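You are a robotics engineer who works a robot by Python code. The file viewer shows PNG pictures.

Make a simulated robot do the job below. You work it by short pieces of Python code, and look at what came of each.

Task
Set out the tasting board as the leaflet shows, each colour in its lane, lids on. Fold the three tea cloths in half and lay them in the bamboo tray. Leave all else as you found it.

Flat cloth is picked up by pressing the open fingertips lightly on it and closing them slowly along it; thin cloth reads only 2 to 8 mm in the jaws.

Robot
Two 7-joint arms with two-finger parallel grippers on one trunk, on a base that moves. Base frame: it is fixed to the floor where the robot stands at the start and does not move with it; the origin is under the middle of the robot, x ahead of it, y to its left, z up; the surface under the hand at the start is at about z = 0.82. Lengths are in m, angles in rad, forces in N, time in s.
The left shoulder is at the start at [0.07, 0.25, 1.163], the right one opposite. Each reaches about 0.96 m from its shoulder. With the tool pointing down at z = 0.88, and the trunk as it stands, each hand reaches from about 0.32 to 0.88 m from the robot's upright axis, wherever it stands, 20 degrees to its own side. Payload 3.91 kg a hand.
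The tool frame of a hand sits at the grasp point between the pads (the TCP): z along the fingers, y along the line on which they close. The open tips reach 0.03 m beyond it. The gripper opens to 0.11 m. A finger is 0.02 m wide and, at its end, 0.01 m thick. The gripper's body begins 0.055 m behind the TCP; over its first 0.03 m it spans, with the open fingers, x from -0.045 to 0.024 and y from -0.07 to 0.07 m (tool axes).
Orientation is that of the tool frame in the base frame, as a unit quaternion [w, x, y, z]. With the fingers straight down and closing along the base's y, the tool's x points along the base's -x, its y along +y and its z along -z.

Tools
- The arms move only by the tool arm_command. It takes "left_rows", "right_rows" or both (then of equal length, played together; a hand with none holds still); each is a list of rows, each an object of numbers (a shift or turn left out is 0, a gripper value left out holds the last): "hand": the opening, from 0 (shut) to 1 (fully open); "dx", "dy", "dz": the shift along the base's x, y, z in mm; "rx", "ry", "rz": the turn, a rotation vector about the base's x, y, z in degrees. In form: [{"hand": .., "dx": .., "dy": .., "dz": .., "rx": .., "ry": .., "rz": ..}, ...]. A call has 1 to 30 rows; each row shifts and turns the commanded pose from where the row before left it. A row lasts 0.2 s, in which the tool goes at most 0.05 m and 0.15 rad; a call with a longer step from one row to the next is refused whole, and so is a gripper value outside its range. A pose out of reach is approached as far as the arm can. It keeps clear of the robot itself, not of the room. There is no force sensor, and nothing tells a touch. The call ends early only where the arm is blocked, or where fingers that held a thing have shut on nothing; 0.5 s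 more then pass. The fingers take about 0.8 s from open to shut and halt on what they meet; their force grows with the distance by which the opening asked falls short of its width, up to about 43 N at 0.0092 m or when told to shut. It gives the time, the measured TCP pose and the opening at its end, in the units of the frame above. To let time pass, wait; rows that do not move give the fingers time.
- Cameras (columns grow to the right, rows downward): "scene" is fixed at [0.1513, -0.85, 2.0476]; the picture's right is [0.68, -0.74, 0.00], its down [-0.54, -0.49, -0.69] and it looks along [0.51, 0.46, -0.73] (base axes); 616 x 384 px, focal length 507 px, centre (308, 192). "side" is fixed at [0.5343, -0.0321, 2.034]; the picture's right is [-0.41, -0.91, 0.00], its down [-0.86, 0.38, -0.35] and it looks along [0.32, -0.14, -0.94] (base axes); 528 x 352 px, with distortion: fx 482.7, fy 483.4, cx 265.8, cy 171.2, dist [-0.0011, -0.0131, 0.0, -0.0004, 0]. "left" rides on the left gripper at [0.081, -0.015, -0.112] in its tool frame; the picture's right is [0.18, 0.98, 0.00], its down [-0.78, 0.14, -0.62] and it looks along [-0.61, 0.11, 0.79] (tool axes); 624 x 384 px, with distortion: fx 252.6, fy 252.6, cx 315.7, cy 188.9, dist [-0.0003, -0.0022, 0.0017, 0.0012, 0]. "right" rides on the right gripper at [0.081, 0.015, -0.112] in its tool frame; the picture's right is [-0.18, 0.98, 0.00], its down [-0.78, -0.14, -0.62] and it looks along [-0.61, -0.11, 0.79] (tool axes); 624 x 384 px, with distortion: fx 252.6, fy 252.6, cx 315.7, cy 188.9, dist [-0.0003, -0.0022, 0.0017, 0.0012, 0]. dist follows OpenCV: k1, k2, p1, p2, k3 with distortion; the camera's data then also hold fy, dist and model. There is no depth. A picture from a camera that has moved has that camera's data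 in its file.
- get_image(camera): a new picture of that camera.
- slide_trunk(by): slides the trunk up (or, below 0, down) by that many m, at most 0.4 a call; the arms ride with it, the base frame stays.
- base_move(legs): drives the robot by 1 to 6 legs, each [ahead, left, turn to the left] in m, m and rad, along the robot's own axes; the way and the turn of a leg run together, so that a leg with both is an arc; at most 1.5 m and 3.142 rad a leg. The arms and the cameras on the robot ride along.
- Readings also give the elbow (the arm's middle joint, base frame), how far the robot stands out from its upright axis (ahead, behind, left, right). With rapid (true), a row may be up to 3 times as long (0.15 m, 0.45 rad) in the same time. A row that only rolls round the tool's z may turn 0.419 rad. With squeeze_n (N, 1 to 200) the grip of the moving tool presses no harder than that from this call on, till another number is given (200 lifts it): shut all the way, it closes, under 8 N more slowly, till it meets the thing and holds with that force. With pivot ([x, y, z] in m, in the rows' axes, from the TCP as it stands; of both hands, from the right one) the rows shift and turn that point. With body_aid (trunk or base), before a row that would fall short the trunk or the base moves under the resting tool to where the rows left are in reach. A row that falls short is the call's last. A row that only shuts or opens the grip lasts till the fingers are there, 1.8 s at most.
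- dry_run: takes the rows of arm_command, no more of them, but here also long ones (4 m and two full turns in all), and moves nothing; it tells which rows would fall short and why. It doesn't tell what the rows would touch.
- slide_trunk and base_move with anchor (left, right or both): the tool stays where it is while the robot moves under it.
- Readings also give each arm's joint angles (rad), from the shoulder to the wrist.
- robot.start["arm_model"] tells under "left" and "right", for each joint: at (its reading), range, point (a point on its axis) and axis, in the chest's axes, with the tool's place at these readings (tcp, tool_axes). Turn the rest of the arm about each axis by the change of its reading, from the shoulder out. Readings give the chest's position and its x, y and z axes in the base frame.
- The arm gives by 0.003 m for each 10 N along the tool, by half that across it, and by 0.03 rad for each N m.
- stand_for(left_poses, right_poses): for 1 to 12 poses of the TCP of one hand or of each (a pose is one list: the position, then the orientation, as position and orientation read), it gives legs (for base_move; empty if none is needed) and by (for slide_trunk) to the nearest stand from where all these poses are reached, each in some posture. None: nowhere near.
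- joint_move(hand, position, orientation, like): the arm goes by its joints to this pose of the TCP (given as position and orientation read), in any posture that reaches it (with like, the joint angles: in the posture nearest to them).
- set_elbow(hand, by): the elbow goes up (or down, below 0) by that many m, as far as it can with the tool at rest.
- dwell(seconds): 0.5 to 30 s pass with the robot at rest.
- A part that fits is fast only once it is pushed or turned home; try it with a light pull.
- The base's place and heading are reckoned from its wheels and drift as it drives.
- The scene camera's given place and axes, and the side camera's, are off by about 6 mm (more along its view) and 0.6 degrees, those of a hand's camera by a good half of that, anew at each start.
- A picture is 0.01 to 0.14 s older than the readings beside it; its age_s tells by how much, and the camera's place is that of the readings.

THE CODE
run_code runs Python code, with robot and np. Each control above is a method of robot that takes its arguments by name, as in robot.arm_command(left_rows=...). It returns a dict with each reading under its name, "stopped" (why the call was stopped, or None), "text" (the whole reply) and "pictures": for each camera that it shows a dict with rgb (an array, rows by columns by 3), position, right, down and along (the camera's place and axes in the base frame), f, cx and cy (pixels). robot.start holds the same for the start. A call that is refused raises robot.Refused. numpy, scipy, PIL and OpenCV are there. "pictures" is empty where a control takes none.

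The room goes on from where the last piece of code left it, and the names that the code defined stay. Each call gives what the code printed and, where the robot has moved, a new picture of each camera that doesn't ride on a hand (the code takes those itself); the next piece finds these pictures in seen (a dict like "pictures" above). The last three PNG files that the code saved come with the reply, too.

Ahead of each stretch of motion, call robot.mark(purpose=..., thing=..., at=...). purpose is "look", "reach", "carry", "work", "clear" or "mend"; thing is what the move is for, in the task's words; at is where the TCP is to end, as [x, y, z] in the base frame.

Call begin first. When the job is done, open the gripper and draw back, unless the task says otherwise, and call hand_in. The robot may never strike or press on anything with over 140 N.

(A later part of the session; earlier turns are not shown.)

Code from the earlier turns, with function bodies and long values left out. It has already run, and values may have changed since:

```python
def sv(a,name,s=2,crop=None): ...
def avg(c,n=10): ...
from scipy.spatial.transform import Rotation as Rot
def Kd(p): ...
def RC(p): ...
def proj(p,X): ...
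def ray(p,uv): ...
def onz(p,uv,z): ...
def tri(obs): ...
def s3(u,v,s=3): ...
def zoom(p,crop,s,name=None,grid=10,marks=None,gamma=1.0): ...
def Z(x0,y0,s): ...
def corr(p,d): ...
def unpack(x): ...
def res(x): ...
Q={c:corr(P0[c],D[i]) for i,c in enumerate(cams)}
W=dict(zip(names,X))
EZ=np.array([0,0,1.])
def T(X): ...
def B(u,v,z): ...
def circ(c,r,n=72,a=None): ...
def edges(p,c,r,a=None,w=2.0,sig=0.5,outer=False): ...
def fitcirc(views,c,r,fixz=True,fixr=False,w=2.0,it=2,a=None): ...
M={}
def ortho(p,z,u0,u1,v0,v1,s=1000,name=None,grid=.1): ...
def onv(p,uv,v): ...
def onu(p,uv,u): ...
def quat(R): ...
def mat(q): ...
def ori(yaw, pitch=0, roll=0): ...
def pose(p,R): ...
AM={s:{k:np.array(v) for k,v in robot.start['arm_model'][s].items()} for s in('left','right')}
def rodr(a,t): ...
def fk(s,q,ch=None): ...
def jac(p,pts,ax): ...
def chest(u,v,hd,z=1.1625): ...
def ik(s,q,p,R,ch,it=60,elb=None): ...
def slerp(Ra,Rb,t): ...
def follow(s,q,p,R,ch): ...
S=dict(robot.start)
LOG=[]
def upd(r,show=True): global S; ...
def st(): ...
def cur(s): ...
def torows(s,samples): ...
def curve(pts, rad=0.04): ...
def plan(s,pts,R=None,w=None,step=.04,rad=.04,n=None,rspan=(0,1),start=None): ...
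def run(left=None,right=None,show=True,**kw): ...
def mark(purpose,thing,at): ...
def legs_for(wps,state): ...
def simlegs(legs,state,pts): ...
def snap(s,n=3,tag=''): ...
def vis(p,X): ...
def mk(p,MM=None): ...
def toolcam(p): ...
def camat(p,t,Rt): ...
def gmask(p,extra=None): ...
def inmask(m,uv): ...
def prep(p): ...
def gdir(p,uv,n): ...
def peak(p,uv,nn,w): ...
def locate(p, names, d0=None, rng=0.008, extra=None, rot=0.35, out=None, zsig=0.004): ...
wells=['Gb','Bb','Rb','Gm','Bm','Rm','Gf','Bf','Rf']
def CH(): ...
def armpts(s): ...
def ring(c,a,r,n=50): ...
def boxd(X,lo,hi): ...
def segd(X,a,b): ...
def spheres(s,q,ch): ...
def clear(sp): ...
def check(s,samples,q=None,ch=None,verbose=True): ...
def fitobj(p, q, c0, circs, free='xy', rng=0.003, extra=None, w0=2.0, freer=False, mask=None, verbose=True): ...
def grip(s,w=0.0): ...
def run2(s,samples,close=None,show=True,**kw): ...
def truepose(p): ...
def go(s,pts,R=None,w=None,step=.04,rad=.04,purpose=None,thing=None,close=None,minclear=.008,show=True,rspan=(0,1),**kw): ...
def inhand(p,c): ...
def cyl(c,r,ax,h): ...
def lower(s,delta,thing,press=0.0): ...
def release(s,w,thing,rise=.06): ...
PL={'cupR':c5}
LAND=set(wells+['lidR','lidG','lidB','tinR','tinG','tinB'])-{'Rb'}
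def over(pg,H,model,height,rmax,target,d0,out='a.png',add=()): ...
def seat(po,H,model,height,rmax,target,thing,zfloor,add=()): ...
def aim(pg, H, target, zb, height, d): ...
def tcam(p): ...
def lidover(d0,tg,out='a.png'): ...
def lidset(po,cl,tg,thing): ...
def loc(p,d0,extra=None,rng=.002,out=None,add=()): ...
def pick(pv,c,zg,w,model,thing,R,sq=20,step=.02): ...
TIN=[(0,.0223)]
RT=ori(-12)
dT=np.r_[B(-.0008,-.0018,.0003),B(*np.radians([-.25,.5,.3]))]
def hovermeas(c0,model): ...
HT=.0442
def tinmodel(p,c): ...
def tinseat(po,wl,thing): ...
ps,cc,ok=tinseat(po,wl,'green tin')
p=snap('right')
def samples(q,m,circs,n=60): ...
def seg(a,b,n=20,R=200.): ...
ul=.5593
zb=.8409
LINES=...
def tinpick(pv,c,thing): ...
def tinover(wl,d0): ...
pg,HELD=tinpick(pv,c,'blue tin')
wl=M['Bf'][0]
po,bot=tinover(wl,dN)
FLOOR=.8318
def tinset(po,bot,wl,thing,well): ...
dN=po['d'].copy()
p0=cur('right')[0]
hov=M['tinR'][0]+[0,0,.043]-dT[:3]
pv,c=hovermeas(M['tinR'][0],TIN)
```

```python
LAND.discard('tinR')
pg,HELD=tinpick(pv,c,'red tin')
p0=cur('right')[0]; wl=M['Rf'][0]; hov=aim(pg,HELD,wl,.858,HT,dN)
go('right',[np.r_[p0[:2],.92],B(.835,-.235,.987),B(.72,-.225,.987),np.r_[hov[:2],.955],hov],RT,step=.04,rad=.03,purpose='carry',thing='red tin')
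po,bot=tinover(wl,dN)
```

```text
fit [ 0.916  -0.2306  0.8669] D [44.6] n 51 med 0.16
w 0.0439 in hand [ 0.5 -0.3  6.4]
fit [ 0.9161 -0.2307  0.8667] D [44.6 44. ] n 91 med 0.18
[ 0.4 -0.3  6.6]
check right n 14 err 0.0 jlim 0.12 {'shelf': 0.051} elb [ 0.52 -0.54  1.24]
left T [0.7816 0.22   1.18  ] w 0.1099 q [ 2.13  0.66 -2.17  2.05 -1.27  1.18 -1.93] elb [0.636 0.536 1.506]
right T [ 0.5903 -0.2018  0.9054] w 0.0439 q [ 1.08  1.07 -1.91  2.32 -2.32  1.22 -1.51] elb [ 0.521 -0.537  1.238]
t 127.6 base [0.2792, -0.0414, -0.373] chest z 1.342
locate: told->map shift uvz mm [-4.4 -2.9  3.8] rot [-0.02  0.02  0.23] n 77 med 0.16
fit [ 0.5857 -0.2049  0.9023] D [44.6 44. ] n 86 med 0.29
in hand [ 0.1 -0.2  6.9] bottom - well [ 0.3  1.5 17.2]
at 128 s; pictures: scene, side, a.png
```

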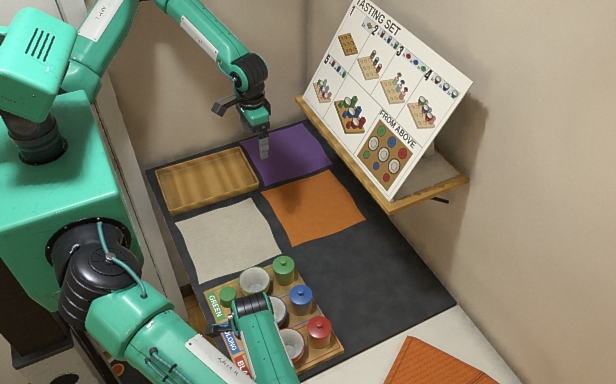

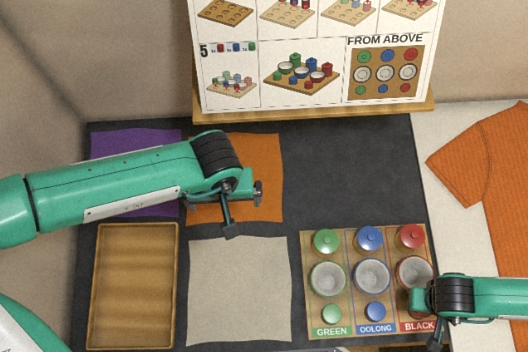

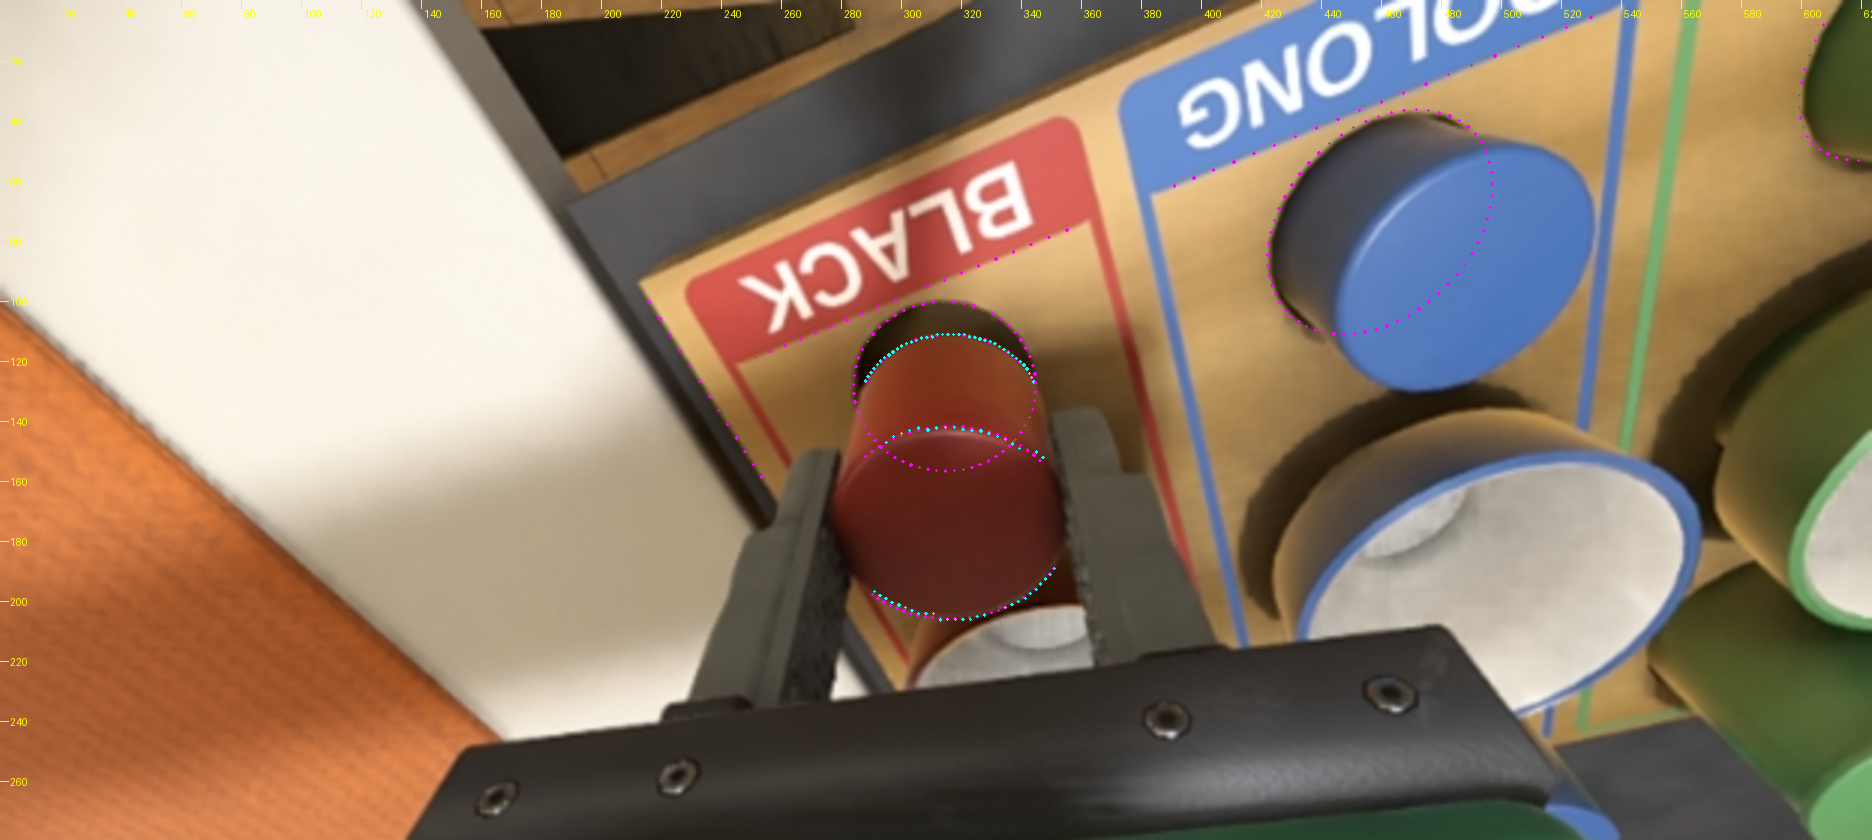

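```python
PL['tinR']=tinset(po,bot,wl,'red tin','Rf'); st()
sd=snap('side',8); sc_=snap('scene',8)
ortho(sd,.853,.48,1.16,.04,.66,1800,'a.png',grid=.05)
ortho(sc_,.853,.48,1.16,.04,.66,1800,'c.png',grid=.05)
```

```text
short of aim mm [-0.4  0.2  0.3] w 0.0439 None
locate: told->map shift uvz mm [-4.3 -3.   3.8] rot [-0.03  0.01  0.27] n 47 med 0.15
fit [ 0.5854 -0.2066  0.8759] D [44.6] n 48 med 0.18
seat error [-0.1 -0.2 -0.1]
left T [0.7815 0.22   1.1801] w 0.1099 q [ 2.13  0.66 -2.17  2.05 -1.27  1.18 -1.93] elb [0.636 0.536 1.506]
right T [ 0.5897 -0.203   0.8798] w 0.062 q [ 1.03  1.05 -1.92  2.27 -2.36  1.18 -1.51] elb [ 0.522 -0.532  1.226]
t 129.2 base [0.2792, -0.0414, -0.373] chest z 1.342
at 129 s; pictures: scene, side, b.png, a.png, c.png
```

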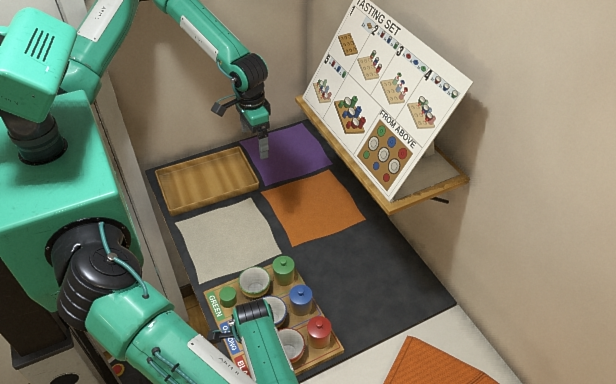

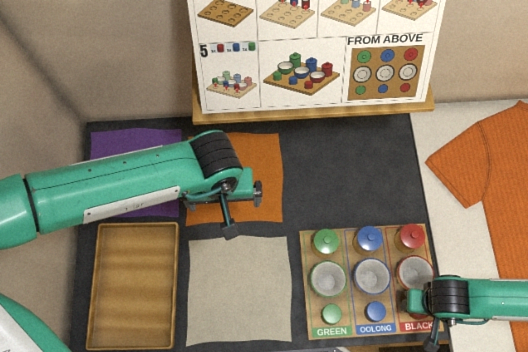

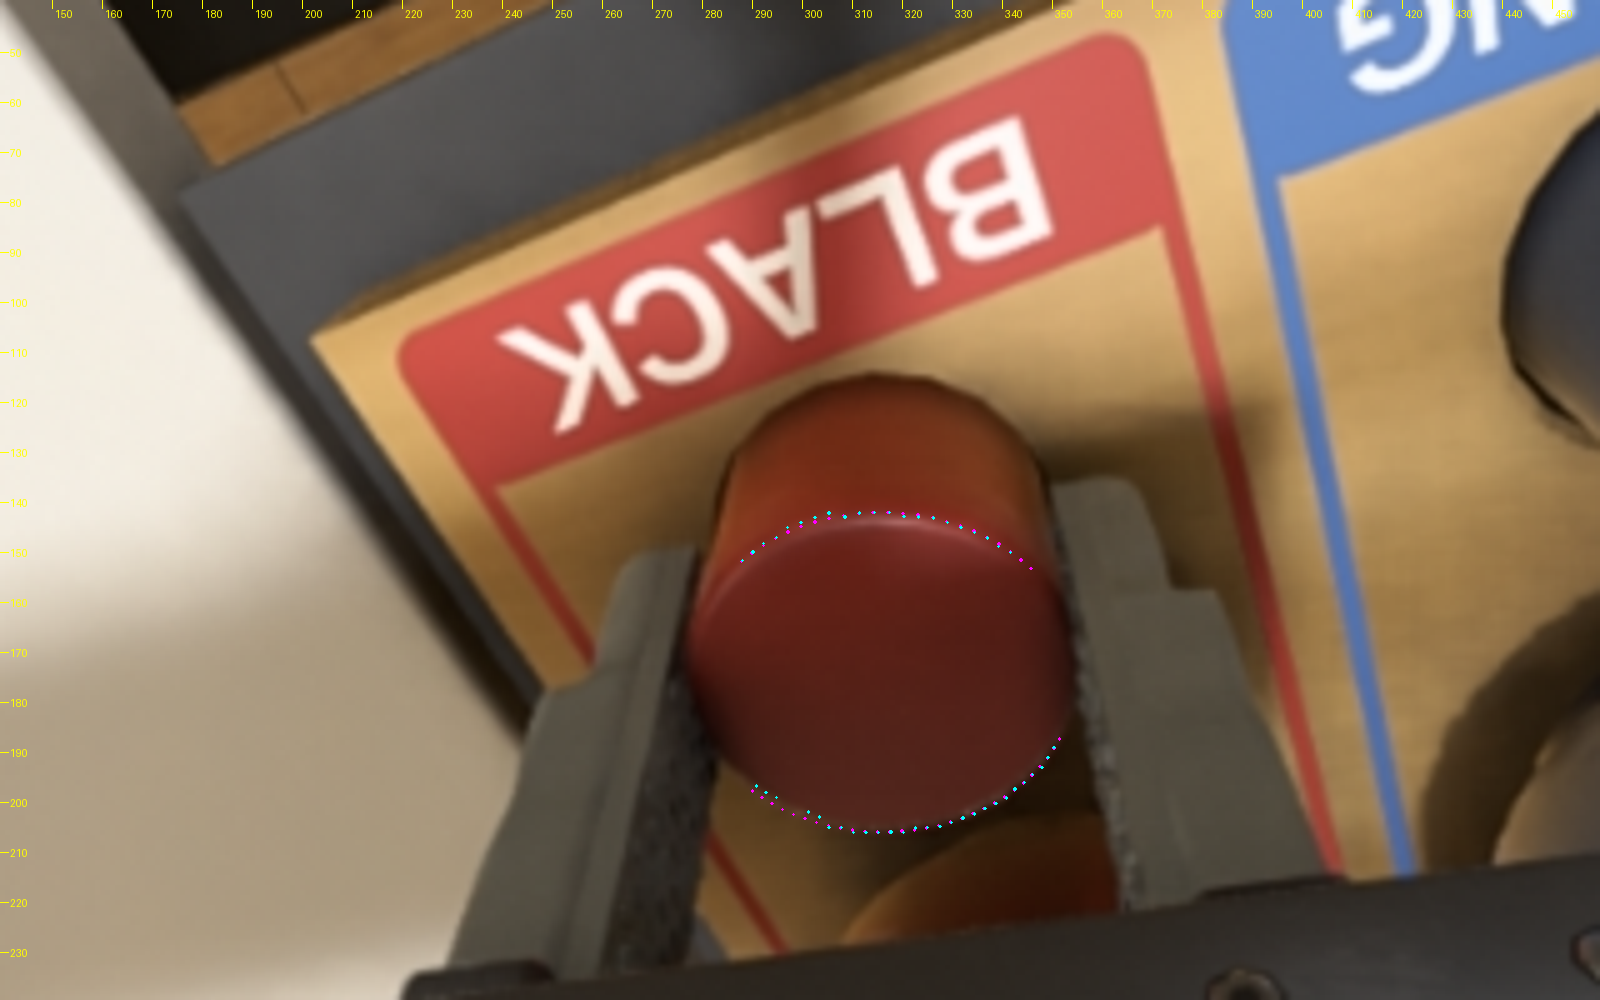

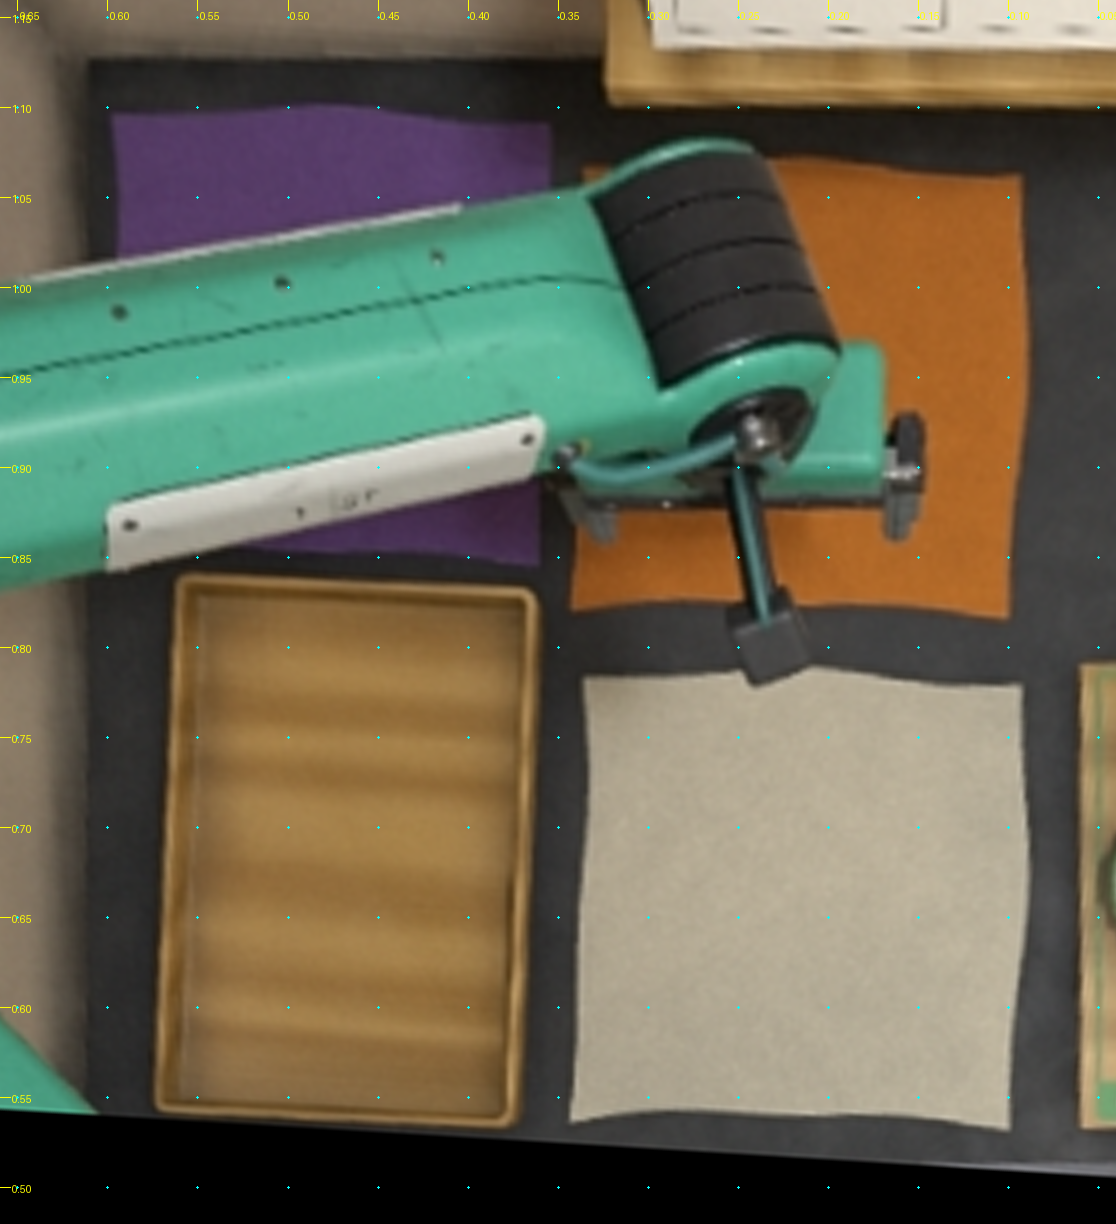

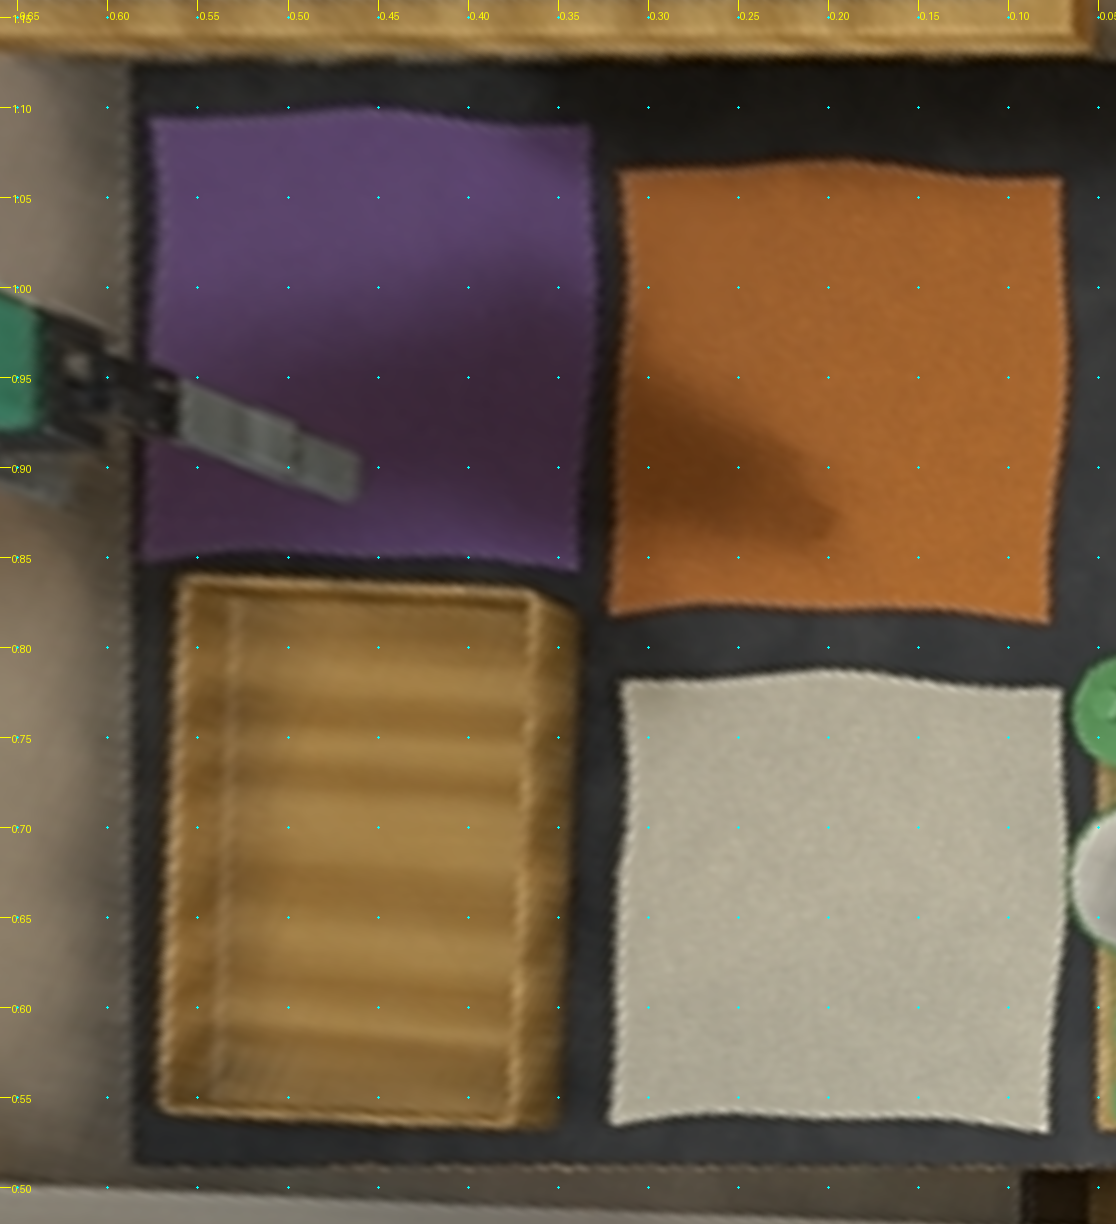

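```python
def ikn(s,q,p,R,ch,th=.85,k=1.0,it=25):
    q,e,er,pts=ik(s,q,p,R,ch,it=it); lo,hi=AM[s]['range'].T; mid=(lo+hi)/2; hf=(hi-lo)/2
    for j in range(3):
        x=(q-mid)/hf; ex=np.sign(x)*np.maximum(0,np.abs(x)-th)*hf
        if not ex.any(): break
        pp,RR,pts,ax=fk(s,q,ch); n=np.linalg.svd(jac(pp,pts,ax))[2][-1]
        q=q-n*np.clip(k*(n@ex),-.1,.1); q,e,er,pts=ik(s,q,p,R,ch,it=it)
    return q,e,er,pts
def follown(s,q,p,R,ch,step=.03,**kw):
    p0,Ra,_,_=fk(s,q,ch); n=int(max(np.linalg.norm(p-p0)/step,Rot.from_matrix(R@Ra.T).magnitude()/.1))+1
    for t in np.linspace(0,1,n+1)[1:]: q,e,er,pts=ikn(s,q,p0+t*(p-p0),slerp(Ra,R,t),ch,**kw)
    return q,e,er,pts
chof=lambda L:(np.array(L['chest axes']).T,np.array(L['chest position']))
for th,k in((1,0),(.85,1),(.8,1),(.8,.3),(.7,.3),(.6,.1)):
    E=[]
    for a,b in zip(LOG[1:-1],LOG[2:]):
        for s in('left','right'):
            if np.linalg.norm(np.array(a[s+'_position'])-b[s+'_position'])<.06 or abs(a['chest position'][2]-b['chest position'][2])>.05: continue
            ch=chof(b); qb=np.array(b[s+'_joint angles']); pb,Rb_,ptb,_=fk(s,qb,ch)
            q,e,er,pts=follown(s,np.array(a[s+'_joint angles']),pb,Rb_,ch,th=th,k=k); E.append((pts[3]-ptb[3])[2]*1000)
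    print(th,k,np.round(E).astype(int).tolist())
Rc,Cc=chof(LOG[1])
for z in(1.24,1.27,1.30): print(z,((onz(Q['scene'],[s3(428,770),s3(98,897),s3(48,550),s3(330,472)],z)-Cc)@Rc).round(3).tolist())
C_,D_=ray(Q['scene'],[s3(488,935),s3(205,1055),s3(60,1070),s3(165,1040),s3(195,1045)]); Cl=(C_-Cc)@Rc; Dl=D_@Rc
for y in(-.17,-.1): print(y,(Cl+Dl*((y-Cl[1])/Dl[:,1])[:,None]).round(3).tolist())
```

```text
1 0 [47, -14, -12, -1, -39, -1, 5, 1, -2, -1, 2, -1, -4, 1, 1, 1, -30, 3, -19, 4, -7, 4, 0, 5, 0]
0.85 1 [5, 23, -3, 13, -10, -1, 5, 1, 7, -1, 2, -1, -2, 1, 1, 1, -15, 3, -7, 4, -7, 4, 0, 5, 0]
0.8 1 [-28, 57, 31, 47, 27, 8, 21, 8, 41, 17, 22, 1, 28, 13, 5, 1, 21, 5, 30, 4, -7, 4, 1, 5, 0]
0.8 0.3 [-7, 36, 15, 31, 3, 6, 15, 5, 22, 9, 14, 0, 12, 9, 4, 1, 7, 4, 8, 4, -7, 4, 0, 5, 0]
0.7 0.3 [-64, 85, 56, 79, 59, 48, 77, 42, 73, 52, 65, 23, 60, 48, 54, 43, 83, 25, 72, 13, 1, 9, -4, 0, -8]
0.6 0.1 [-37, 56, 41, 61, 39, 39, 67, 35, 56, 42, 53, 18, 48, 39, 43, 39, 70, 21, 50, -1, -11, 6, -11, -15, -23]
1.24 [[0.145, -0.135, 0.078], [-0.056, -0.141, 0.078], [-0.056, 0.183, 0.077], [0.145, 0.178, 0.078]]
1.27 [[0.145, -0.16, 0.108], [-0.047, -0.166, 0.108], [-0.048, 0.146, 0.107], [0.146, 0.141, 0.108]]
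1.3 [[0.146, -0.185, 0.138], [-0.039, -0.191, 0.138], [-0.04, 0.109, 0.137], [0.147, 0.105, 0.138]]
-0.17 [[0.143, -0.17, -0.074], [-0.05, -0.17, -0.082], [-0.123, -0.17, -0.037], [-0.064, -0.17, -0.048], [-0.051, -0.17, -0.067]]
-0.1 [[0.141, -0.1, -0.18], [-0.074, -0.1, -0.19], [-0.155, -0.1, -0.139], [-0.09, -0.1, -0.152], [-0.076, -0.1, -0.173]]
at 129 s; pictures: none, as the robot has not moved
```

```python
def selfclear(spL,spR,ch):
    d=np.linalg.norm(spL[:,None,:3]-spR[None,:,:3],axis=2)-spL[:,None,3]-spR[None,:,3]; o={'arms':float(d.min())}
    b=9
    for sp in(spL,spR):
        X=(sp[2:,:3]-ch[1])@ch[0]; r=sp[2:,3]
        b=min(b,(boxd(X,[-.055,-.16,-.09],[.146,.16,.09])-r).min(),(boxd(X,[-.25,-.1,-1.2],[-.06,.1,.1])-r).min(),(boxd(X,[-.05,-.09,.09],[.16,.09,.45])-r).min())
    o['body']=float(b); return o
def pair(c,phi,h=.107,roll=0,pl=0,pr=0):
    f=B(np.cos(np.radians(phi)),np.sin(np.radians(phi)),0); c=B(*c); o=[]
    for sg,pt in((-1,pl),(1,pr)):
        R=ori(phi,pt,roll); o.append((c+sg*h*f-.03*R[:,2],R))
    return o
def interp(keys,step=.03):
    keys=np.array(keys,float); out=[keys[0]]
    for a,b in zip(keys[:-1],keys[1:]):
        n=int(max(np.linalg.norm(b[:3]-a[:3])/step,abs(b[3]-a[3])/7,abs(b[4]-a[4])/7))+1
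        out+=[a+(b-a)*t for t in np.linspace(0,1,n+1)[1:]]
    return out
def sim(ks,ch,qL,qR,init=True,log=False):
    worst={};err=0;jl=9
    for i,k in enumerate(ks):
        (pL,RL),(pR,RR)=pair(k[:3],k[3],roll=k[4])
        if i==0 and init:
            qL=follown('left',qL,pL,RL,ch,step=.06)[0]; qR=follown('right',qR,pR,RR,ch,step=.06)[0]
        qL,e1,r1,ptL=ikn('left',qL,pL,RL,ch,it=12); qR,e2,r2,ptR=ikn('right',qR,pR,RR,ch,it=12); err=max(err,e1,e2,r1*.2,r2*.2)
        lo,hi=AM['left']['range'].T; jl=min(jl,(qL-lo).min(),(hi-qL).min(),(qR-lo).min(),(hi-qR).min())
        sL,sR=spheres('left',qL,ch),spheres('right',qR,ch); cs=[clear(sL),clear(sR),selfclear(sL,sR,ch)]
        for c in cs:
            for n,v in c.items(): worst[n]=min(worst.get(n,9),v)
        if log: print(np.round(k,2),'L',qL.round(1),T(ptL[3]).round(2),'R',qR.round(1),T(ptR[3]).round(2),{n:round(v,3) for c in cs for n,v in c.items() if v<.035})
    return qL,qR,err,jl,worst
LAY=[(.69,.535,.975,-2.4,15),(.687,.52,.935,-2.4,18),(.687,.415,.84,-2.4,25),(.687,.39,.92,-2.4,20)]
KW=[(.661,.219,.823,-1,0),(.661,.219,.93,-1,0),(.675,.30,.99,-1,3)]+LAY
KW2=[(.661,.219,.823,-91,0),(.661,.219,.93,-91,0),(.675,.28,.99,-70,3)]+LAY
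KO=[(.952,.219,.823,-91,0),(.945,.22,.88,-91,0),(.84,.23,.96,-88,0),(.77,.30,.995,-55,3)]+LAY
seedL=np.array([.2,.1,-.3,1.4,0,-1.5,0]); seedR=np.array(S['right_joint angles'])
import time,itertools; t0=time.time()
for u,v,hd,z in[(.42,.12,15,1.49),(.42,.10,20,1.49),(.40,.08,25,1.49),(.44,.08,15,1.47),(.46,.08,10,1.49),(.40,.10,15,1.44),(.46,.10,20,1.49)]:
    ch=chest(u,v,hd,z); print(u,v,hd,z)
    for nm,K in(('W',KW),('W2',KW2),('O',KO)):
        qL,qR,err,jl,w=sim(interp(K,.05),ch,seedL,seedR); print('  ',nm,round(err,3),round(jl,2),{k:round(x,3) for k,x in w.items() if x<.04})
print(time.time()-t0)
```

```text
0.42 0.12 15 1.49
   W 0.0 0.09 {'shelf': -0.018, 'door': -0.015, 'handle': -0.028, 'table': 0.025, 'body': -0.002}
   W2 0.0 0.05 {'shelf': -0.061, 'wall': -0.012, 'door': -0.065, 'handle': -0.062, 'table': 0.025, 'body': -0.004}
   O 0.0 0.09 {'shelf': -0.022, 'wall': -0.043, 'door': -0.065, 'handle': -0.046, 'table': 0.025, 'body': -0.002}
0.42 0.1 20 1.49
   W 0.0 0.13 {'shelf': -0.037, 'door': -0.01, 'handle': -0.038, 'table': 0.025, 'body': 0.003}
   W2 0.0 0.08 {'shelf': -0.065, 'wall': 0.012, 'door': -0.065, 'handle': -0.065, 'table': 0.025, 'body': 0.001}
   O 0.0 0.13 {'shelf': -0.042, 'wall': -0.014, 'door': -0.065, 'handle': -0.051, 'table': 0.025, 'body': 0.003}
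0.4 0.08 25 1.49
   W 0.0 0.14 {'shelf': -0.04, 'door': -0.01, 'handle': -0.015, 'table': 0.025, 'body': 0.009}
   W2 0.0 0.14 {'shelf': -0.065, 'wall': 0.035, 'door': -0.065, 'handle': -0.065, 'table': 0.025, 'body': 0.008}
   O 0.0 0.18 {'shelf': -0.046, 'wall': 0.021, 'door': -0.065, 'handle': -0.054, 'table': 0.025, 'body': 0.01}
0.44 0.08 15 1.47
   W 0.035 0.02 {'shelf': -0.031, 'door': -0.013, 'handle': -0.025, 'table': 0.025, 'body': -0.009}
   W2 0.037 0.02 {'shelf': -0.065, 'strut': 0.034, 'wall': -0.002, 'door': -0.065, 'handle': -0.063, 'table': 0.025, 'body': -0.009}
   O 0.036 0.02 {'shelf': -0.04, 'strut': 0.036, 'wall': -0.046, 'door': -0.065, 'handle': -0.042, 'table': 0.025, 'body': -0.009}
0.46 0.08 10 1.49
   W 0.103 0.02 {'shelf': -0.016, 'door': -0.04, 'handle': 0.002, 'table': 0.025, 'body': -0.01}
   W2 0.103 0.02 {'shelf': -0.065, 'wall': -0.031, 'door': -0.065, 'handle': -0.028, 'table': 0.025, 'body': -0.011}
   O 0.103 0.02 {'shelf': -0.027, 'wall': 0.002, 'door': -0.065, 'handle': -0.01, 'table': 0.025, 'body': -0.011}
0.4 0.1 15 1.44
   W 0.0 0.04 {'shelf': -0.014, 'door': -0.01, 'handle': 0.023, 'table': 0.025, 'body': -0.005}
   W2 0.0 0.04 {'shelf': -0.037, 'wall': -0.079, 'door': -0.065, 'handle': -0.065, 'table': 0.025, 'body': -0.005}
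   O 0.0 0.05 {'shelf': -0.019, 'wall': -0.131, 'door': -0.065, 'handle': -0.043, 'table': 0.025, 'body': -0.004}
0.46 0.1 20 1.49
   W 0.0 0.11 {'shelf': -0.065, 'strut': 0.024, 'door': -0.014, 'handle': -0.012, 'table': 0.025, 'body': 0.002}
   W2 0.0 0.07 {'shelf': -0.065, 'strut': 0.019, 'wall': 0.01, 'door': -0.065, 'handle': -0.055, 'table': 0.025, 'body': -0.001}
   O 0.0 0.12 {'shelf': -0.065, 'strut': 0.013, 'wall': -0.016, 'door': -0.065, 'handle': -0.035, 'table': 0.025, 'body': 0.002}
3.72460675239563
at 129 s; pictures: none, as the robot has not moved
```

```python
print('leaflet top',onv(Q['scene'],[s3(1418,246)],T(W['leafBR'])[1]),T(W['leafBR']),T(W['leafBL']))
print('handle',onv(Q['scene'],[s3(155,548),s3(278,510)],.465),'plate',onv(Q['scene'],[s3(270,470),s3(232,432),s3(316,537)],.52))
ch=chest(.34,.10,20,1.47)
for K in(KW,KO):
    sim(interp(K,.09),ch,seedL,seedR,log=True); print()
```

```text
leaflet top [[ 1.0845 -0.1671  1.4898]] [ 0.9348 -0.1671  1.2332] [0.9356 0.2513 1.2325]
handle [[0.2584 0.465  1.0228]
 [0.3703 0.465  1.0231]] plate [[0.3746 0.52   1.0279]
 [0.3565 0.52   1.0841]
 [0.3906 0.52   0.9279]]
[ 0.66  0.22  0.82 -1.    0.  ] L [-0.4  0.  -0.6  1.8 -0.2 -1.5  0.2] [0.2  0.3  1.09] R [ 0.9  0.3 -1.8  1.4 -2.2  1.1 -1.4] [ 0.8  -0.11  1.22] {}
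[ 0.66  0.22  0.88 -1.    0.  ] L [-0.4 -0.  -0.6  2.  -0.2 -1.6  0.2] [0.19 0.3  1.09] R [ 0.9  0.4 -1.8  1.6 -2.2  1.2 -1.4] [ 0.82 -0.12  1.24] {}
[ 0.66  0.22  0.93 -1.    0.  ] L [-0.4 -0.  -0.6  2.1 -0.3 -1.8  0.1] [0.19 0.29 1.1 ] R [ 1.   0.4 -1.8  1.7 -2.2  1.3 -1.3] [ 0.83 -0.13  1.27] {'shelf': 0.029}
[ 0.67  0.26  0.96 -1.    1.5 ] L [-0.4 -0.  -0.5  2.2 -0.3 -1.9  0. ] [0.2  0.29 1.09] R [ 1.   0.3 -1.7  1.7 -2.1  1.3 -1.3] [ 0.84 -0.1   1.28] {'shelf': 0.023}
[ 0.68  0.3   0.99 -1.    3.  ] L [-0.4 -0.1 -0.4  2.3 -0.3 -1.9 -0.1] [0.22 0.28 1.09] R [ 1.1  0.3 -1.7  1.6 -2.1  1.3 -1.3] [ 0.84 -0.07  1.29] {'shelf': 0.02, 'body': 0.032}
[ 0.68  0.38  0.98 -1.47  7.  ] L [-0.3 -0.  -0.3  2.2 -0.3 -1.9 -0.2] [0.23 0.31 1.08] R [ 1.1  0.1 -1.6  1.4 -2.1  1.3 -1.4] [ 0.82 -0.01  1.28] {}
[ 0.68  0.46  0.98 -1.93 11.  ] L [-0.3  0.  -0.1  2.2 -0.2 -1.9 -0.3] [0.23 0.34 1.08] R [ 1.1 -0.1 -1.6  1.2 -2.1  1.2 -1.5] [0.8  0.05 1.28] {'handle': 0.032, 'body': 0.028}
[ 0.69  0.54  0.98 -2.4  15.  ] L [-0.2  0.1  0.   2.1 -0.1 -1.8 -0.4] [0.24 0.38 1.08] R [ 1.  -0.3 -1.6  0.8 -2.   1.1 -1.6] [0.76 0.12 1.28] {'door': -0.01, 'handle': -0.016, 'body': 0.005}
[ 0.69  0.52  0.94 -2.4  18.  ] L [-0.3  0.1 -0.   2.1 -0.2 -1.7 -0.4] [0.23 0.36 1.08] R [ 1.  -0.2 -1.6  0.9 -2.1  1.  -1.6] [0.75 0.1  1.26] {'door': 0.012, 'handle': 0.002, 'body': 0.01}
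[ 0.69  0.47  0.89 -2.4  21.5 ] L [-0.3  0.  -0.2  2.  -0.4 -1.6 -0.2] [0.21 0.33 1.08] R [ 0.9 -0.1 -1.6  1.  -2.2  0.9 -1.5] [0.77 0.04 1.23] {'body': 0.026}
[ 0.69  0.42  0.84 -2.4  25.  ] L [-0.4 -0.  -0.3  1.8 -0.6 -1.4 -0.1] [0.21 0.3  1.09] R [ 0.8  0.1 -1.7  1.1 -2.2  0.7 -1.5] [ 0.77 -0.02  1.2 ] {'table': 0.025}
[ 0.69  0.39  0.92 -2.4  20.  ] L [-0.4 -0.1 -0.3  2.1 -0.5 -1.6 -0.2] [0.21 0.28 1.09] R [ 0.9  0.2 -1.6  1.4 -2.2  1.  -1.4] [ 0.8  -0.04  1.24] {'body': 0.031}

[  0.95   0.22   0.82 -91.     0.  ] L [ 0.8 -0.2 -0.7  0.3  0.4 -1.1 -1.5] [0.63 0.36 1.23] R [ 0.8  0.5 -1.5  1.1 -2.1  1.1 -0.4] [ 0.8  -0.17  1.23] {'body': 0.01}
[  0.94   0.22   0.88 -91.     0.  ] L [ 0.7 -0.1 -0.7  0.7  0.4 -1.4 -1.4] [0.59 0.4  1.18] R [ 0.9  0.6 -1.5  1.3 -2.1  1.2 -0.3] [ 0.81 -0.2   1.25] {'shelf': 0.014, 'body': 0.025}
[  0.89   0.22   0.92 -89.5    0.  ] L [ 0.6  0.  -0.7  1.2  0.4 -1.6 -1.3] [0.54 0.44 1.14] R [ 0.9  0.6 -1.5  1.6 -2.1  1.3 -0.2] [ 0.81 -0.22  1.27] {'door': 0.015, 'shelf': 0.021}
[  0.84   0.23   0.96 -88.     0.  ] L [ 0.5  0.1 -0.7  1.5  0.4 -1.8 -1.2] [0.49 0.46 1.13] R [ 0.9  0.7 -1.5  1.8 -2.1  1.3 -0.1] [ 0.81 -0.23  1.28] {'door': -0.024, 'shelf': 0.026}
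[  0.83   0.24   0.97 -81.4    0.6 ] L [ 0.4  0.2 -0.7  1.6  0.4 -1.8 -1. ] [0.47 0.48 1.12] R [ 1.   0.6 -1.5  1.8 -2.1  1.4 -0.2] [ 0.82 -0.22  1.28] {'door': -0.04, 'handle': 0.023, 'shelf': 0.027}
[  0.81   0.26   0.97 -74.8    1.2 ] L [ 0.4  0.3 -0.7  1.7  0.4 -1.8 -0.9] [0.44 0.5  1.12] R [ 1.   0.6 -1.6  1.8 -2.1  1.4 -0.2] [ 0.83 -0.21  1.28] {'door': -0.057, 'handle': -0.001, 'shelf': 0.029}
[  0.8    0.27   0.98 -68.2    1.8 ] L [ 0.4  0.3 -0.7  1.8  0.5 -1.8 -0.8] [0.42 0.51 1.12] R [ 1.   0.6 -1.6  1.8 -2.1  1.4 -0.3] [ 0.83 -0.19  1.28] {'door': -0.058, 'handle': -0.023, 'shelf': 0.029}
[  0.78   0.29   0.99 -61.6    2.4 ] L [ 0.3  0.4 -0.7  1.9  0.5 -1.8 -0.6] [0.4  0.53 1.12] R [ 1.   0.5 -1.6  1.8 -2.1  1.4 -0.4] [ 0.84 -0.17  1.29] {'wall': 0.033, 'door': -0.065, 'handle': -0.043, 'shelf': 0.023}
[  0.77   0.3    1.   -55.     3.  ] L [ 0.3  0.4 -0.8  2.   0.5 -1.8 -0.4] [0.38 0.55 1.13] R [ 1.1  0.5 -1.6  1.7 -2.1  1.4 -0.5] [ 0.84 -0.16  1.29] {'wall': 0.015, 'door': -0.065, 'handle': -0.042, 'shelf': 0.019}
[  0.76   0.33   0.99 -48.42   4.5 ] L [ 0.3  0.5 -0.8  2.   0.5 -1.8 -0.3] [0.36 0.57 1.13] R [ 1.1  0.4 -1.6  1.7 -2.1  1.3 -0.6] [ 0.84 -0.12  1.29] {'wall': -0.007, 'door': -0.065, 'handle': -0.019, 'shelf': 0.017}
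[  0.75   0.36   0.99 -41.85   6.  ] L [ 0.2  0.6 -0.7  2.1  0.5 -1.8 -0.2] [0.34 0.59 1.14] R [ 1.1  0.3 -1.6  1.6 -2.1  1.3 -0.7] [ 0.84 -0.09  1.29] {'wall': -0.022, 'door': -0.065, 'handle': -0.001, 'shelf': 0.018}
[  0.74   0.39   0.99 -35.28   7.5 ] L [ 0.2  0.6 -0.7  2.1  0.5 -1.8 -0.1] [0.31 0.6  1.15] R [ 1.1  0.2 -1.6  1.5 -2.1  1.3 -0.8] [ 0.84 -0.06  1.29] {'wall': -0.034, 'door': -0.065, 'handle': 0.012, 'shelf': 0.022}
[  0.73   0.42   0.98 -28.7    9.  ] L [ 0.2  0.7 -0.7  2.1  0.5 -1.7 -0. ] [0.29 0.61 1.16] R [ 1.1  0.1 -1.7  1.4 -2.1  1.2 -0.9] [ 0.83 -0.02  1.29] {'wall': -0.042, 'door': -0.065, 'handle': 0.013, 'shelf': 0.028}
[  0.72   0.45   0.98 -22.12  10.5 ] L [ 0.1  0.7 -0.7  2.1  0.4 -1.7  0.1] [0.28 0.61 1.16] R [ 1.1  0.1 -1.7  1.3 -2.1  1.2 -1.1] [0.82 0.01 1.29] {'wall': -0.047, 'door': -0.065, 'handle': 0.019}
[  0.71   0.48   0.98 -15.55  12.  ] L [ 0.1  0.7 -0.6  2.1  0.4 -1.7  0.2] [0.26 0.62 1.17] R [ 1.1 -0.  -1.7  1.2 -2.1  1.1 -1.2] [0.81 0.04 1.29] {'wall': -0.051, 'door': -0.065, 'handle': 0.023, 'body': 0.031}
[ 0.7   0.51  0.98 -8.98 13.5 ] L [ 0.   0.8 -0.6  2.1  0.4 -1.7  0.3] [0.25 0.62 1.17] R [ 1.1 -0.1 -1.7  1.  -2.   1.1 -1.4] [0.79 0.08 1.29] {'wall': -0.053, 'door': -0.065, 'handle': 0.023, 'body': 0.019}
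[ 0.69  0.54  0.98 -2.4  15.  ] L [-0.   0.8 -0.6  2.1  0.4 -1.7  0.3] [0.24 0.62 1.18] R [ 1.1 -0.3 -1.6  0.8 -2.   1.1 -1.6] [0.76 0.12 1.29] {'wall': -0.056, 'door': -0.065, 'handle': 0.025, 'body': 0.005}
[ 0.69  0.52  0.94 -2.4  18.  ] L [-0.   0.7 -0.6  2.1  0.3 -1.7  0.4] [0.24 0.6  1.16] R [ 1.  -0.2 -1.7  0.9 -2.   0.9 -1.6] [0.76 0.1  1.27] {'wall': -0.037, 'door': -0.065, 'handle': -0.009, 'body': 0.01}
[ 0.69  0.47  0.89 -2.4  21.5 ] L [-0.   0.6 -0.8  2.   0.1 -1.7  0.5] [0.25 0.56 1.13] R [ 0.9 -0.1 -1.7  1.  -2.1  0.8 -1.5] [0.77 0.04 1.24] {'wall': 0.005, 'door': -0.065, 'handle': -0.046, 'body': 0.026}
[ 0.69  0.42  0.84 -2.4  25.  ] L [-0.   0.5 -0.9  1.8 -0.1 -1.7  0.5] [0.26 0.52 1.11] R [ 0.9  0.1 -1.7  1.1 -2.2  0.7 -1.5] [ 0.78 -0.01  1.21] {'door': -0.059, 'handle': -0.065, 'table': 0.025}
[ 0.69  0.39  0.92 -2.4  20.  ] L [-0.   0.5 -0.8  2.1 -0.  -1.9  0.5] [0.27 0.52 1.11] R [ 1.   0.2 -1.7  1.4 -2.2  0.9 -1.4] [ 0.81 -0.04  1.25] {'door': -0.062, 'handle': -0.065}
at 129 s; pictures: none, as the robot has not moved
```

```python
def clear(sp):
    X=T(sp[:,:3]); r=sp[:,3]
    a=np.array([.933,1.23]); b=np.array([1.083,1.495]); Y=X[:,[0,2]]; t=np.clip((Y-a)@(b-a)/((b-a)@(b-a)),0,1)
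    lf=np.hypot(np.linalg.norm(Y-a-t[:,None]*(b-a),axis=1),np.maximum(0,np.maximum(X[:,1]-.253,-.169-X[:,1])))
    d={'shelf':np.minimum(lf,boxd(X,[.925,-.187,1.21],[1.15,.272,1.23])),'strut':np.minimum(segd(X,[1.143,-.146,1.103],[1.0,-.146,1.21]),segd(X,[1.143,.231,1.103],[1.0,.231,1.21]))-.006,
       'back':1.147-X[:,0],'wall':.632-X[:,1],'door':np.minimum(boxd(X,[-.5,.52,0],[.44,.7,2.1]),boxd(X,[.435,.505,0],[.497,.7,2.1])),'handle':boxd(X,[.245,.45,1.005],[.385,.53,1.045]),
       'table':np.minimum(boxd(X,[.51,-1,0],[1.2,.7,.83]),boxd(X,[.55,-.26,0],[.79,.05,.925]))}
    return {k:float((v-r).min()) for k,v in d.items()}
def ik3(s,q,p,R,ch,q3,it=60):
    q=np.array(q,float); q[2]=q3; lo,hi=AM[s]['range'].T
    for k in range(it):
        pp,RR,pts,ax=fk(s,q,ch); e=np.r_[p-pp,Rot.from_matrix(R@RR.T).as_rotvec()]
        if np.abs(e).max()<2e-4: break
        J=jac(pp,pts,ax); J[:,2]=0; dq=J.T@np.linalg.solve(J@J.T+1e-4*np.eye(6),e); dq*=min(1,.4/max(1e-9,np.abs(dq).max())); q=np.clip(q+dq,lo+.02,hi-.02)
    return q,np.abs(e).max()
def sim2(keys,st3,q3L,q3R,step=.06,log=False,q0=None):
    # key: u,v,z(tips),phi,roll,pitchL,pitchR,chest z
    worst={};err=0;jl=9;qmin=9; lo,hi=AM['left']['range'].T
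    for i,k in enumerate(interp(keys,step)):
        ch=chest(*st3,k[7]); (pL,RL),(pR,RR)=pair(k[:3],k[3],roll=k[4],pl=k[5],pr=k[6])
        if i==0:
            if q0 is None: qL=ik3('left',[.2,0,0,1.3,0,-1.4,0],pL,RL,ch,q3L)[0]; qR=ik3('right',[1.,.2,-1.6,1.3,-2.1,1.1,-1.5],pR,RR,ch,q3R)[0]
            else: qL,qR=q0
            Q0=(qL.copy(),qR.copy())
        qL,e1,r1,ptL=ikn('left',qL,pL,RL,ch,it=8); qR,e2,r2,ptR=ikn('right',qR,pR,RR,ch,it=8); err=max(err,e1,e2,r1*.2,r2*.2)
        jl=min(jl,(qL-lo).min(),(hi-qL).min(),(qR-lo).min(),(hi-qR).min()); qmin=min(qmin,qL[3],qR[3])
        sL,sR=spheres('left',qL,ch),spheres('right',qR,ch); cs=[clear(sL),clear(sR),selfclear(sL,sR,ch)]
        for c in cs:
            for n,v in c.items(): worst[n]=min(worst.get(n,9),v)
        if log: print(np.round(k,2),'L',qL.round(1),T(ptL[3]).round(2),'R',qR.round(1),T(ptR[3]).round(2),{n:round(v,3) for c in cs for n,v in c.items() if v<.03})
    return dict(qL=qL,qR=qR,err=err,jl=jl,qmin=qmin,w=worst,q0=Q0)
def score(r):
    w=dict(r['w']); w['body']+=.02; w['back']+=.02; w['table']+=.01
    m=np.array(list(w.values())+[(r['jl']-.02)*.25,(r['qmin']-.2)*.15]); return -np.log(np.exp(-m/.006).sum())*.006-3*r['err']
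def keysfor(name,z1,z2,pl,roll,pr):
    c={'W':(.661,.219),'O':(.952,.219),'P':(.982,.487),'D':(.80,.219)}[name]; dz=z2-z1
    K=[(c[0],c[1],.823,-1,0,0,pr,z1)]
    if name=='W': m=(.665,.23)
    elif name=='D': m=(.735,.24)
    elif name=='O': m=(.76,.25)
    else: m=(.93,.46)
    zl=max(.85,.98-dz)
    if name=='O': K.append((.84,.23,min(zl,.88),-1,0,pl/2,pr,z1))
    K+=[(m[0],m[1],zl,-1,roll*.3,pl*.8,pr,z1),(m[0],m[1],zl+dz,-1,roll*.3,pl*.8,pr,z2),(.70,.44,.99,-2.4,roll,pl,0,z2),
        (.688,.53,.97,-2.4,roll,pl,0,z2),(.687,.52,.935,-2.4,roll,pl,0,z2),(.687,.415,.84,-2.4,25,min(pl,10),0,z2)]
    return K
def opt(f,x0,sg,lo,hi,T_=25,seed=0):
    rng=np.random.default_rng(seed); x=np.array(x0,float); sg=np.array(sg,float); best=f(x); t0=time.time(); a=1.;n=0
    while time.time()-t0<T_:
        y=np.clip(x+a*sg*rng.normal(size=len(x))*(rng.random(len(x))<.5),lo,hi); v=f(y); n+=1
        if v>best: x,best=y,v; a=min(1.5,a*1.3)
        else: a=max(.15,a*.96)
    return x,best,n
RES={}
for name,x0 in(('W',[.34,.09,15,1.47,1.47,-.5,-1.6,10,25,0]),('O',[.36,.09,12,1.36,1.47,-.5,-1.4,10,25,5]),('P',[.44,.14,25,1.30,1.47,-.3,-1.4,10,25,10])):
    f=lambda x:score(sim2(keysfor(name,x[3],max(x[3],x[4]),*x[7:]),x[:3],x[5],x[6],step=.09))
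    x,b,n=opt(f,x0,[.03,.02,5,.03,.03,.2,.2,5,4,3],[.2,.045,-15,1.2,1.2,-1.5,-2.1,0,10,0],[.5,.17,45,1.495,1.495,1,-.6,20,32,12],T_=25)
    r=sim2(keysfor(name,x[3],max(x[3],x[4]),*x[7:]),x[:3],x[5],x[6]); RES[name]=x
    print(name,x.round(3),round(b,3),n,round(r['err'],3),round(r['jl'],2),round(r['qmin'],2),{k:round(v,3) for k,v in r['w'].items() if v<.05})
```

```text
W [ 0.372  0.116 18.162  1.495  1.472 -0.585 -1.516  4.665 32.     1.373] 0.031 333 0.0 0.26 1.07 {'door': 0.034, 'handle': 0.042, 'body': 0.021}
O [ 0.304  0.109 13.354  1.361  1.434 -0.279 -1.454 12.703 31.409 12.   ] 0.019 220 0.0 0.12 0.57 {'shelf': 0.043, 'door': 0.03, 'handle': 0.028, 'arms': 0.033, 'body': 0.007}
P [ 0.409  0.152 38.091  1.296  1.359  0.18  -0.6   15.98  32.     3.465] 0.004 182 0.0 0.06 0.85 {'shelf': 0.009, 'strut': 0.022, 'back': 0.011, 'door': 0.024, 'handle': 0.024, 'table': 0.044, 'body': 0.005}
at 129 s; pictures: none, as the robot has not moved
```

```python
def dragscore(st3,z,q3=-1.3,pitch=10,log=False):
    ch=chest(*st3,z); w={}; err=0; qm=9; jl=9; lo,hi=AM['right']['range'].T
    for i,v in enumerate((.39,.25,.12)):
        R=ori(-90,pitch and -pitch); p=B(.98,v,.823)-.03*R[:,2]
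        q=ik3('right',[1.,.2,-1.6,1.3,-2.1,1.1,-.5],p,R,ch,q3)[0] if i==0 else q
        q,e,er,pts=follown('right',q,p,R,ch,step=.07); err=max(err,e,er*.2); qm=min(qm,q[3]); jl=min(jl,(q-lo).min(),(hi-q).min())
        for k,x in clear(spheres('right',q,ch)).items(): w[k]=min(w.get(k,9),x)
        if log: print(q.round(2),T(pts[3]).round(2),T(pts[5]).round(2))
    w['body']=1; return dict(err=err,jl=jl,qmin=qm,w=w)
def f(x,log=False):
    st3=x[:3]; rW=sim2(keysfor('W',x[5],x[5],x[10],x[11],0),st3,x[6],x[7],step=.09); rO=sim2(keysfor('O',x[3],max(x[3],x[4]),x[10],x[11],x[12]),st3,x[8],x[9],step=.09); rD=dragscore(st3,x[3],pitch=15)
    if log:
        for r in(rW,rO,rD): print(round(score(r),3),round(r['err'],3),round(r['jl'],2),round(r['qmin'],2),{k:round(v,3) for k,v in r['w'].items() if v<.05})
    m=np.array([score(r) for r in(rW,rO,rD)]); return -np.log(np.exp(-m/.004).sum())*.004
x0=[.33,.11,15,1.34,1.45,1.47,-.5,-1.5,-.3,-1.45,10,30,10]
x,b,n=opt(f,x0,[.02,.015,3,.02,.02,.02,.15,.15,.15,.15,4,3,3],[.2,.045,-15,1.2,1.2,1.3,-1.5,-2.1,-1.5,-2.1,0,10,0],[.5,.17,45,1.495,1.495,1.495,1,-.6,1,-.6,15,32,10],T_=110)
print(x.round(3),b,n); f(x,True); XO=x
```

```text
[ 0.341  0.091 18.157  1.353  1.486  1.442 -0.532 -1.092 -0.431 -1.431  9.64  32.     9.987] 0.022724249592769526 634
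0.027 0.0 0.19 1.05 {'door': 0.033, 'handle': 0.04, 'body': 0.013}
0.024 0.0 0.16 0.89 {'shelf': 0.035, 'door': 0.033, 'handle': 0.039, 'arms': 0.038, 'body': 0.013}
0.057 0.0 0.29 0.59 {}
at 129 s; pictures: none, as the robot has not moved
```

```python
ST=(.34,.09,18.); ZW=1.455
chN=chest(*ST,ZW); chC=(CH()[0],np.r_[CH()[1][:2],ZW])
qA=np.array(S['left_joint angles']); qRr=np.array(S['right_joint angles'])
qC,e=ik3('left',[.2,0,0,1.3,0,-1.4,0],B(.556,.221,.93),ori(-1),chN,-.5); print(qC.round(2),e,T(fk('left',qC,chC)[0]))
def jseg(qa,qb,ch,log=False,n=20):
    pa=fk('left',qa,ch)[0]; pb=fk('left',qb,ch)[0]; dev=0; sink=0; w={}; sR=spheres('right',qRr,ch)
    for t in np.linspace(0,1,n+1):
        q=qa+(qb-qa)*t; p,R,pts,ax=fk('left',q,ch); dev=max(dev,segd(p[None],pa,pb)[0]); sink=max(sink,min(pa[2],pb[2])-p[2])
        sp=np.vstack([spheres('left',q,ch),np.r_[p+R@[0,.055,.01],.025],np.r_[p+R@[0,-.055,.01],.025],np.r_[p+R@[0,.06,-.04],.03],np.r_[p+R@[0,-.06,-.04],.03]])
        c={**clear(sp),**selfclear(sp,sR,ch)}
        for k,v in c.items(): w[k]=min(w.get(k,9),v)
        if log and round(t*n)%2==0: print(round(t,2),q.round(1),'tcp',T(p).round(2),'elb',T(pts[3]).round(2),{k:round(v,3) for k,v in c.items() if v<.06})
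    return dev,sink,w
dev,sink,w=jseg(qA,qC,chC,True); print(dev,sink)
```

```text
[-0.46 -0.1  -0.5   2.07 -0.3  -1.7   0.05] 3.261866399292917e-05 [0.5273 0.1125 0.9295]
0.0 [ 2.1  0.7 -2.2  2.  -1.3  1.2 -1.9] tcp [0.78 0.22 1.3 ] elb [0.64 0.54 1.62] {'wall': 0.029, 'door': 0.017}
0.1 [ 1.9  0.6 -2.   2.  -1.2  0.9 -1.7] tcp [0.73 0.1  1.25] elb [0.68 0.51 1.55] {'wall': 0.057, 'door': 0.043}
0.2 [ 1.6  0.5 -1.8  2.1 -1.1  0.6 -1.5] tcp [ 0.68 -0.01  1.25] elb [0.71 0.48 1.46] {}
0.3 [ 1.4  0.4 -1.7  2.1 -1.   0.3 -1.3] tcp [ 0.64 -0.09  1.29] elb [0.72 0.45 1.37] {}
0.4 [ 1.1  0.4 -1.5  2.1 -0.9  0.  -1.1] tcp [ 0.65 -0.13  1.33] elb [0.69 0.42 1.28] {}
0.5 [ 0.8  0.3 -1.3  2.1 -0.8 -0.3 -0.9] tcp [ 0.69 -0.14  1.36] elb [0.64 0.4  1.2 ] {}
0.6 [ 0.6  0.2 -1.2  2.1 -0.7 -0.5 -0.7] tcp [ 0.75 -0.11  1.33] elb [0.57 0.37 1.13] {'body': 0.06}
0.7 [ 0.3  0.1 -1.   2.1 -0.6 -0.8 -0.5] tcp [ 0.78 -0.06  1.25] elb [0.49 0.34 1.08] {'body': 0.053}
0.8 [ 0.1  0.  -0.8  2.1 -0.5 -1.1 -0.3] tcp [0.76 0.01 1.13] elb [0.39 0.31 1.06] {'body': 0.046}
0.9 [-0.2 -0.  -0.7  2.1 -0.4 -1.4 -0.1] tcp [0.67 0.06 1.01] elb [0.29 0.29 1.06] {'table': 0.035, 'body': 0.038}
1.0 [-0.5 -0.1 -0.5  2.1 -0.3 -1.7  0. ] tcp [0.53 0.11 0.93] elb [0.19 0.26 1.09] {'table': 0.018, 'body': 0.028}
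0.36673256019641953 0
at 129 s; pictures: none, as the robot has not moved
```

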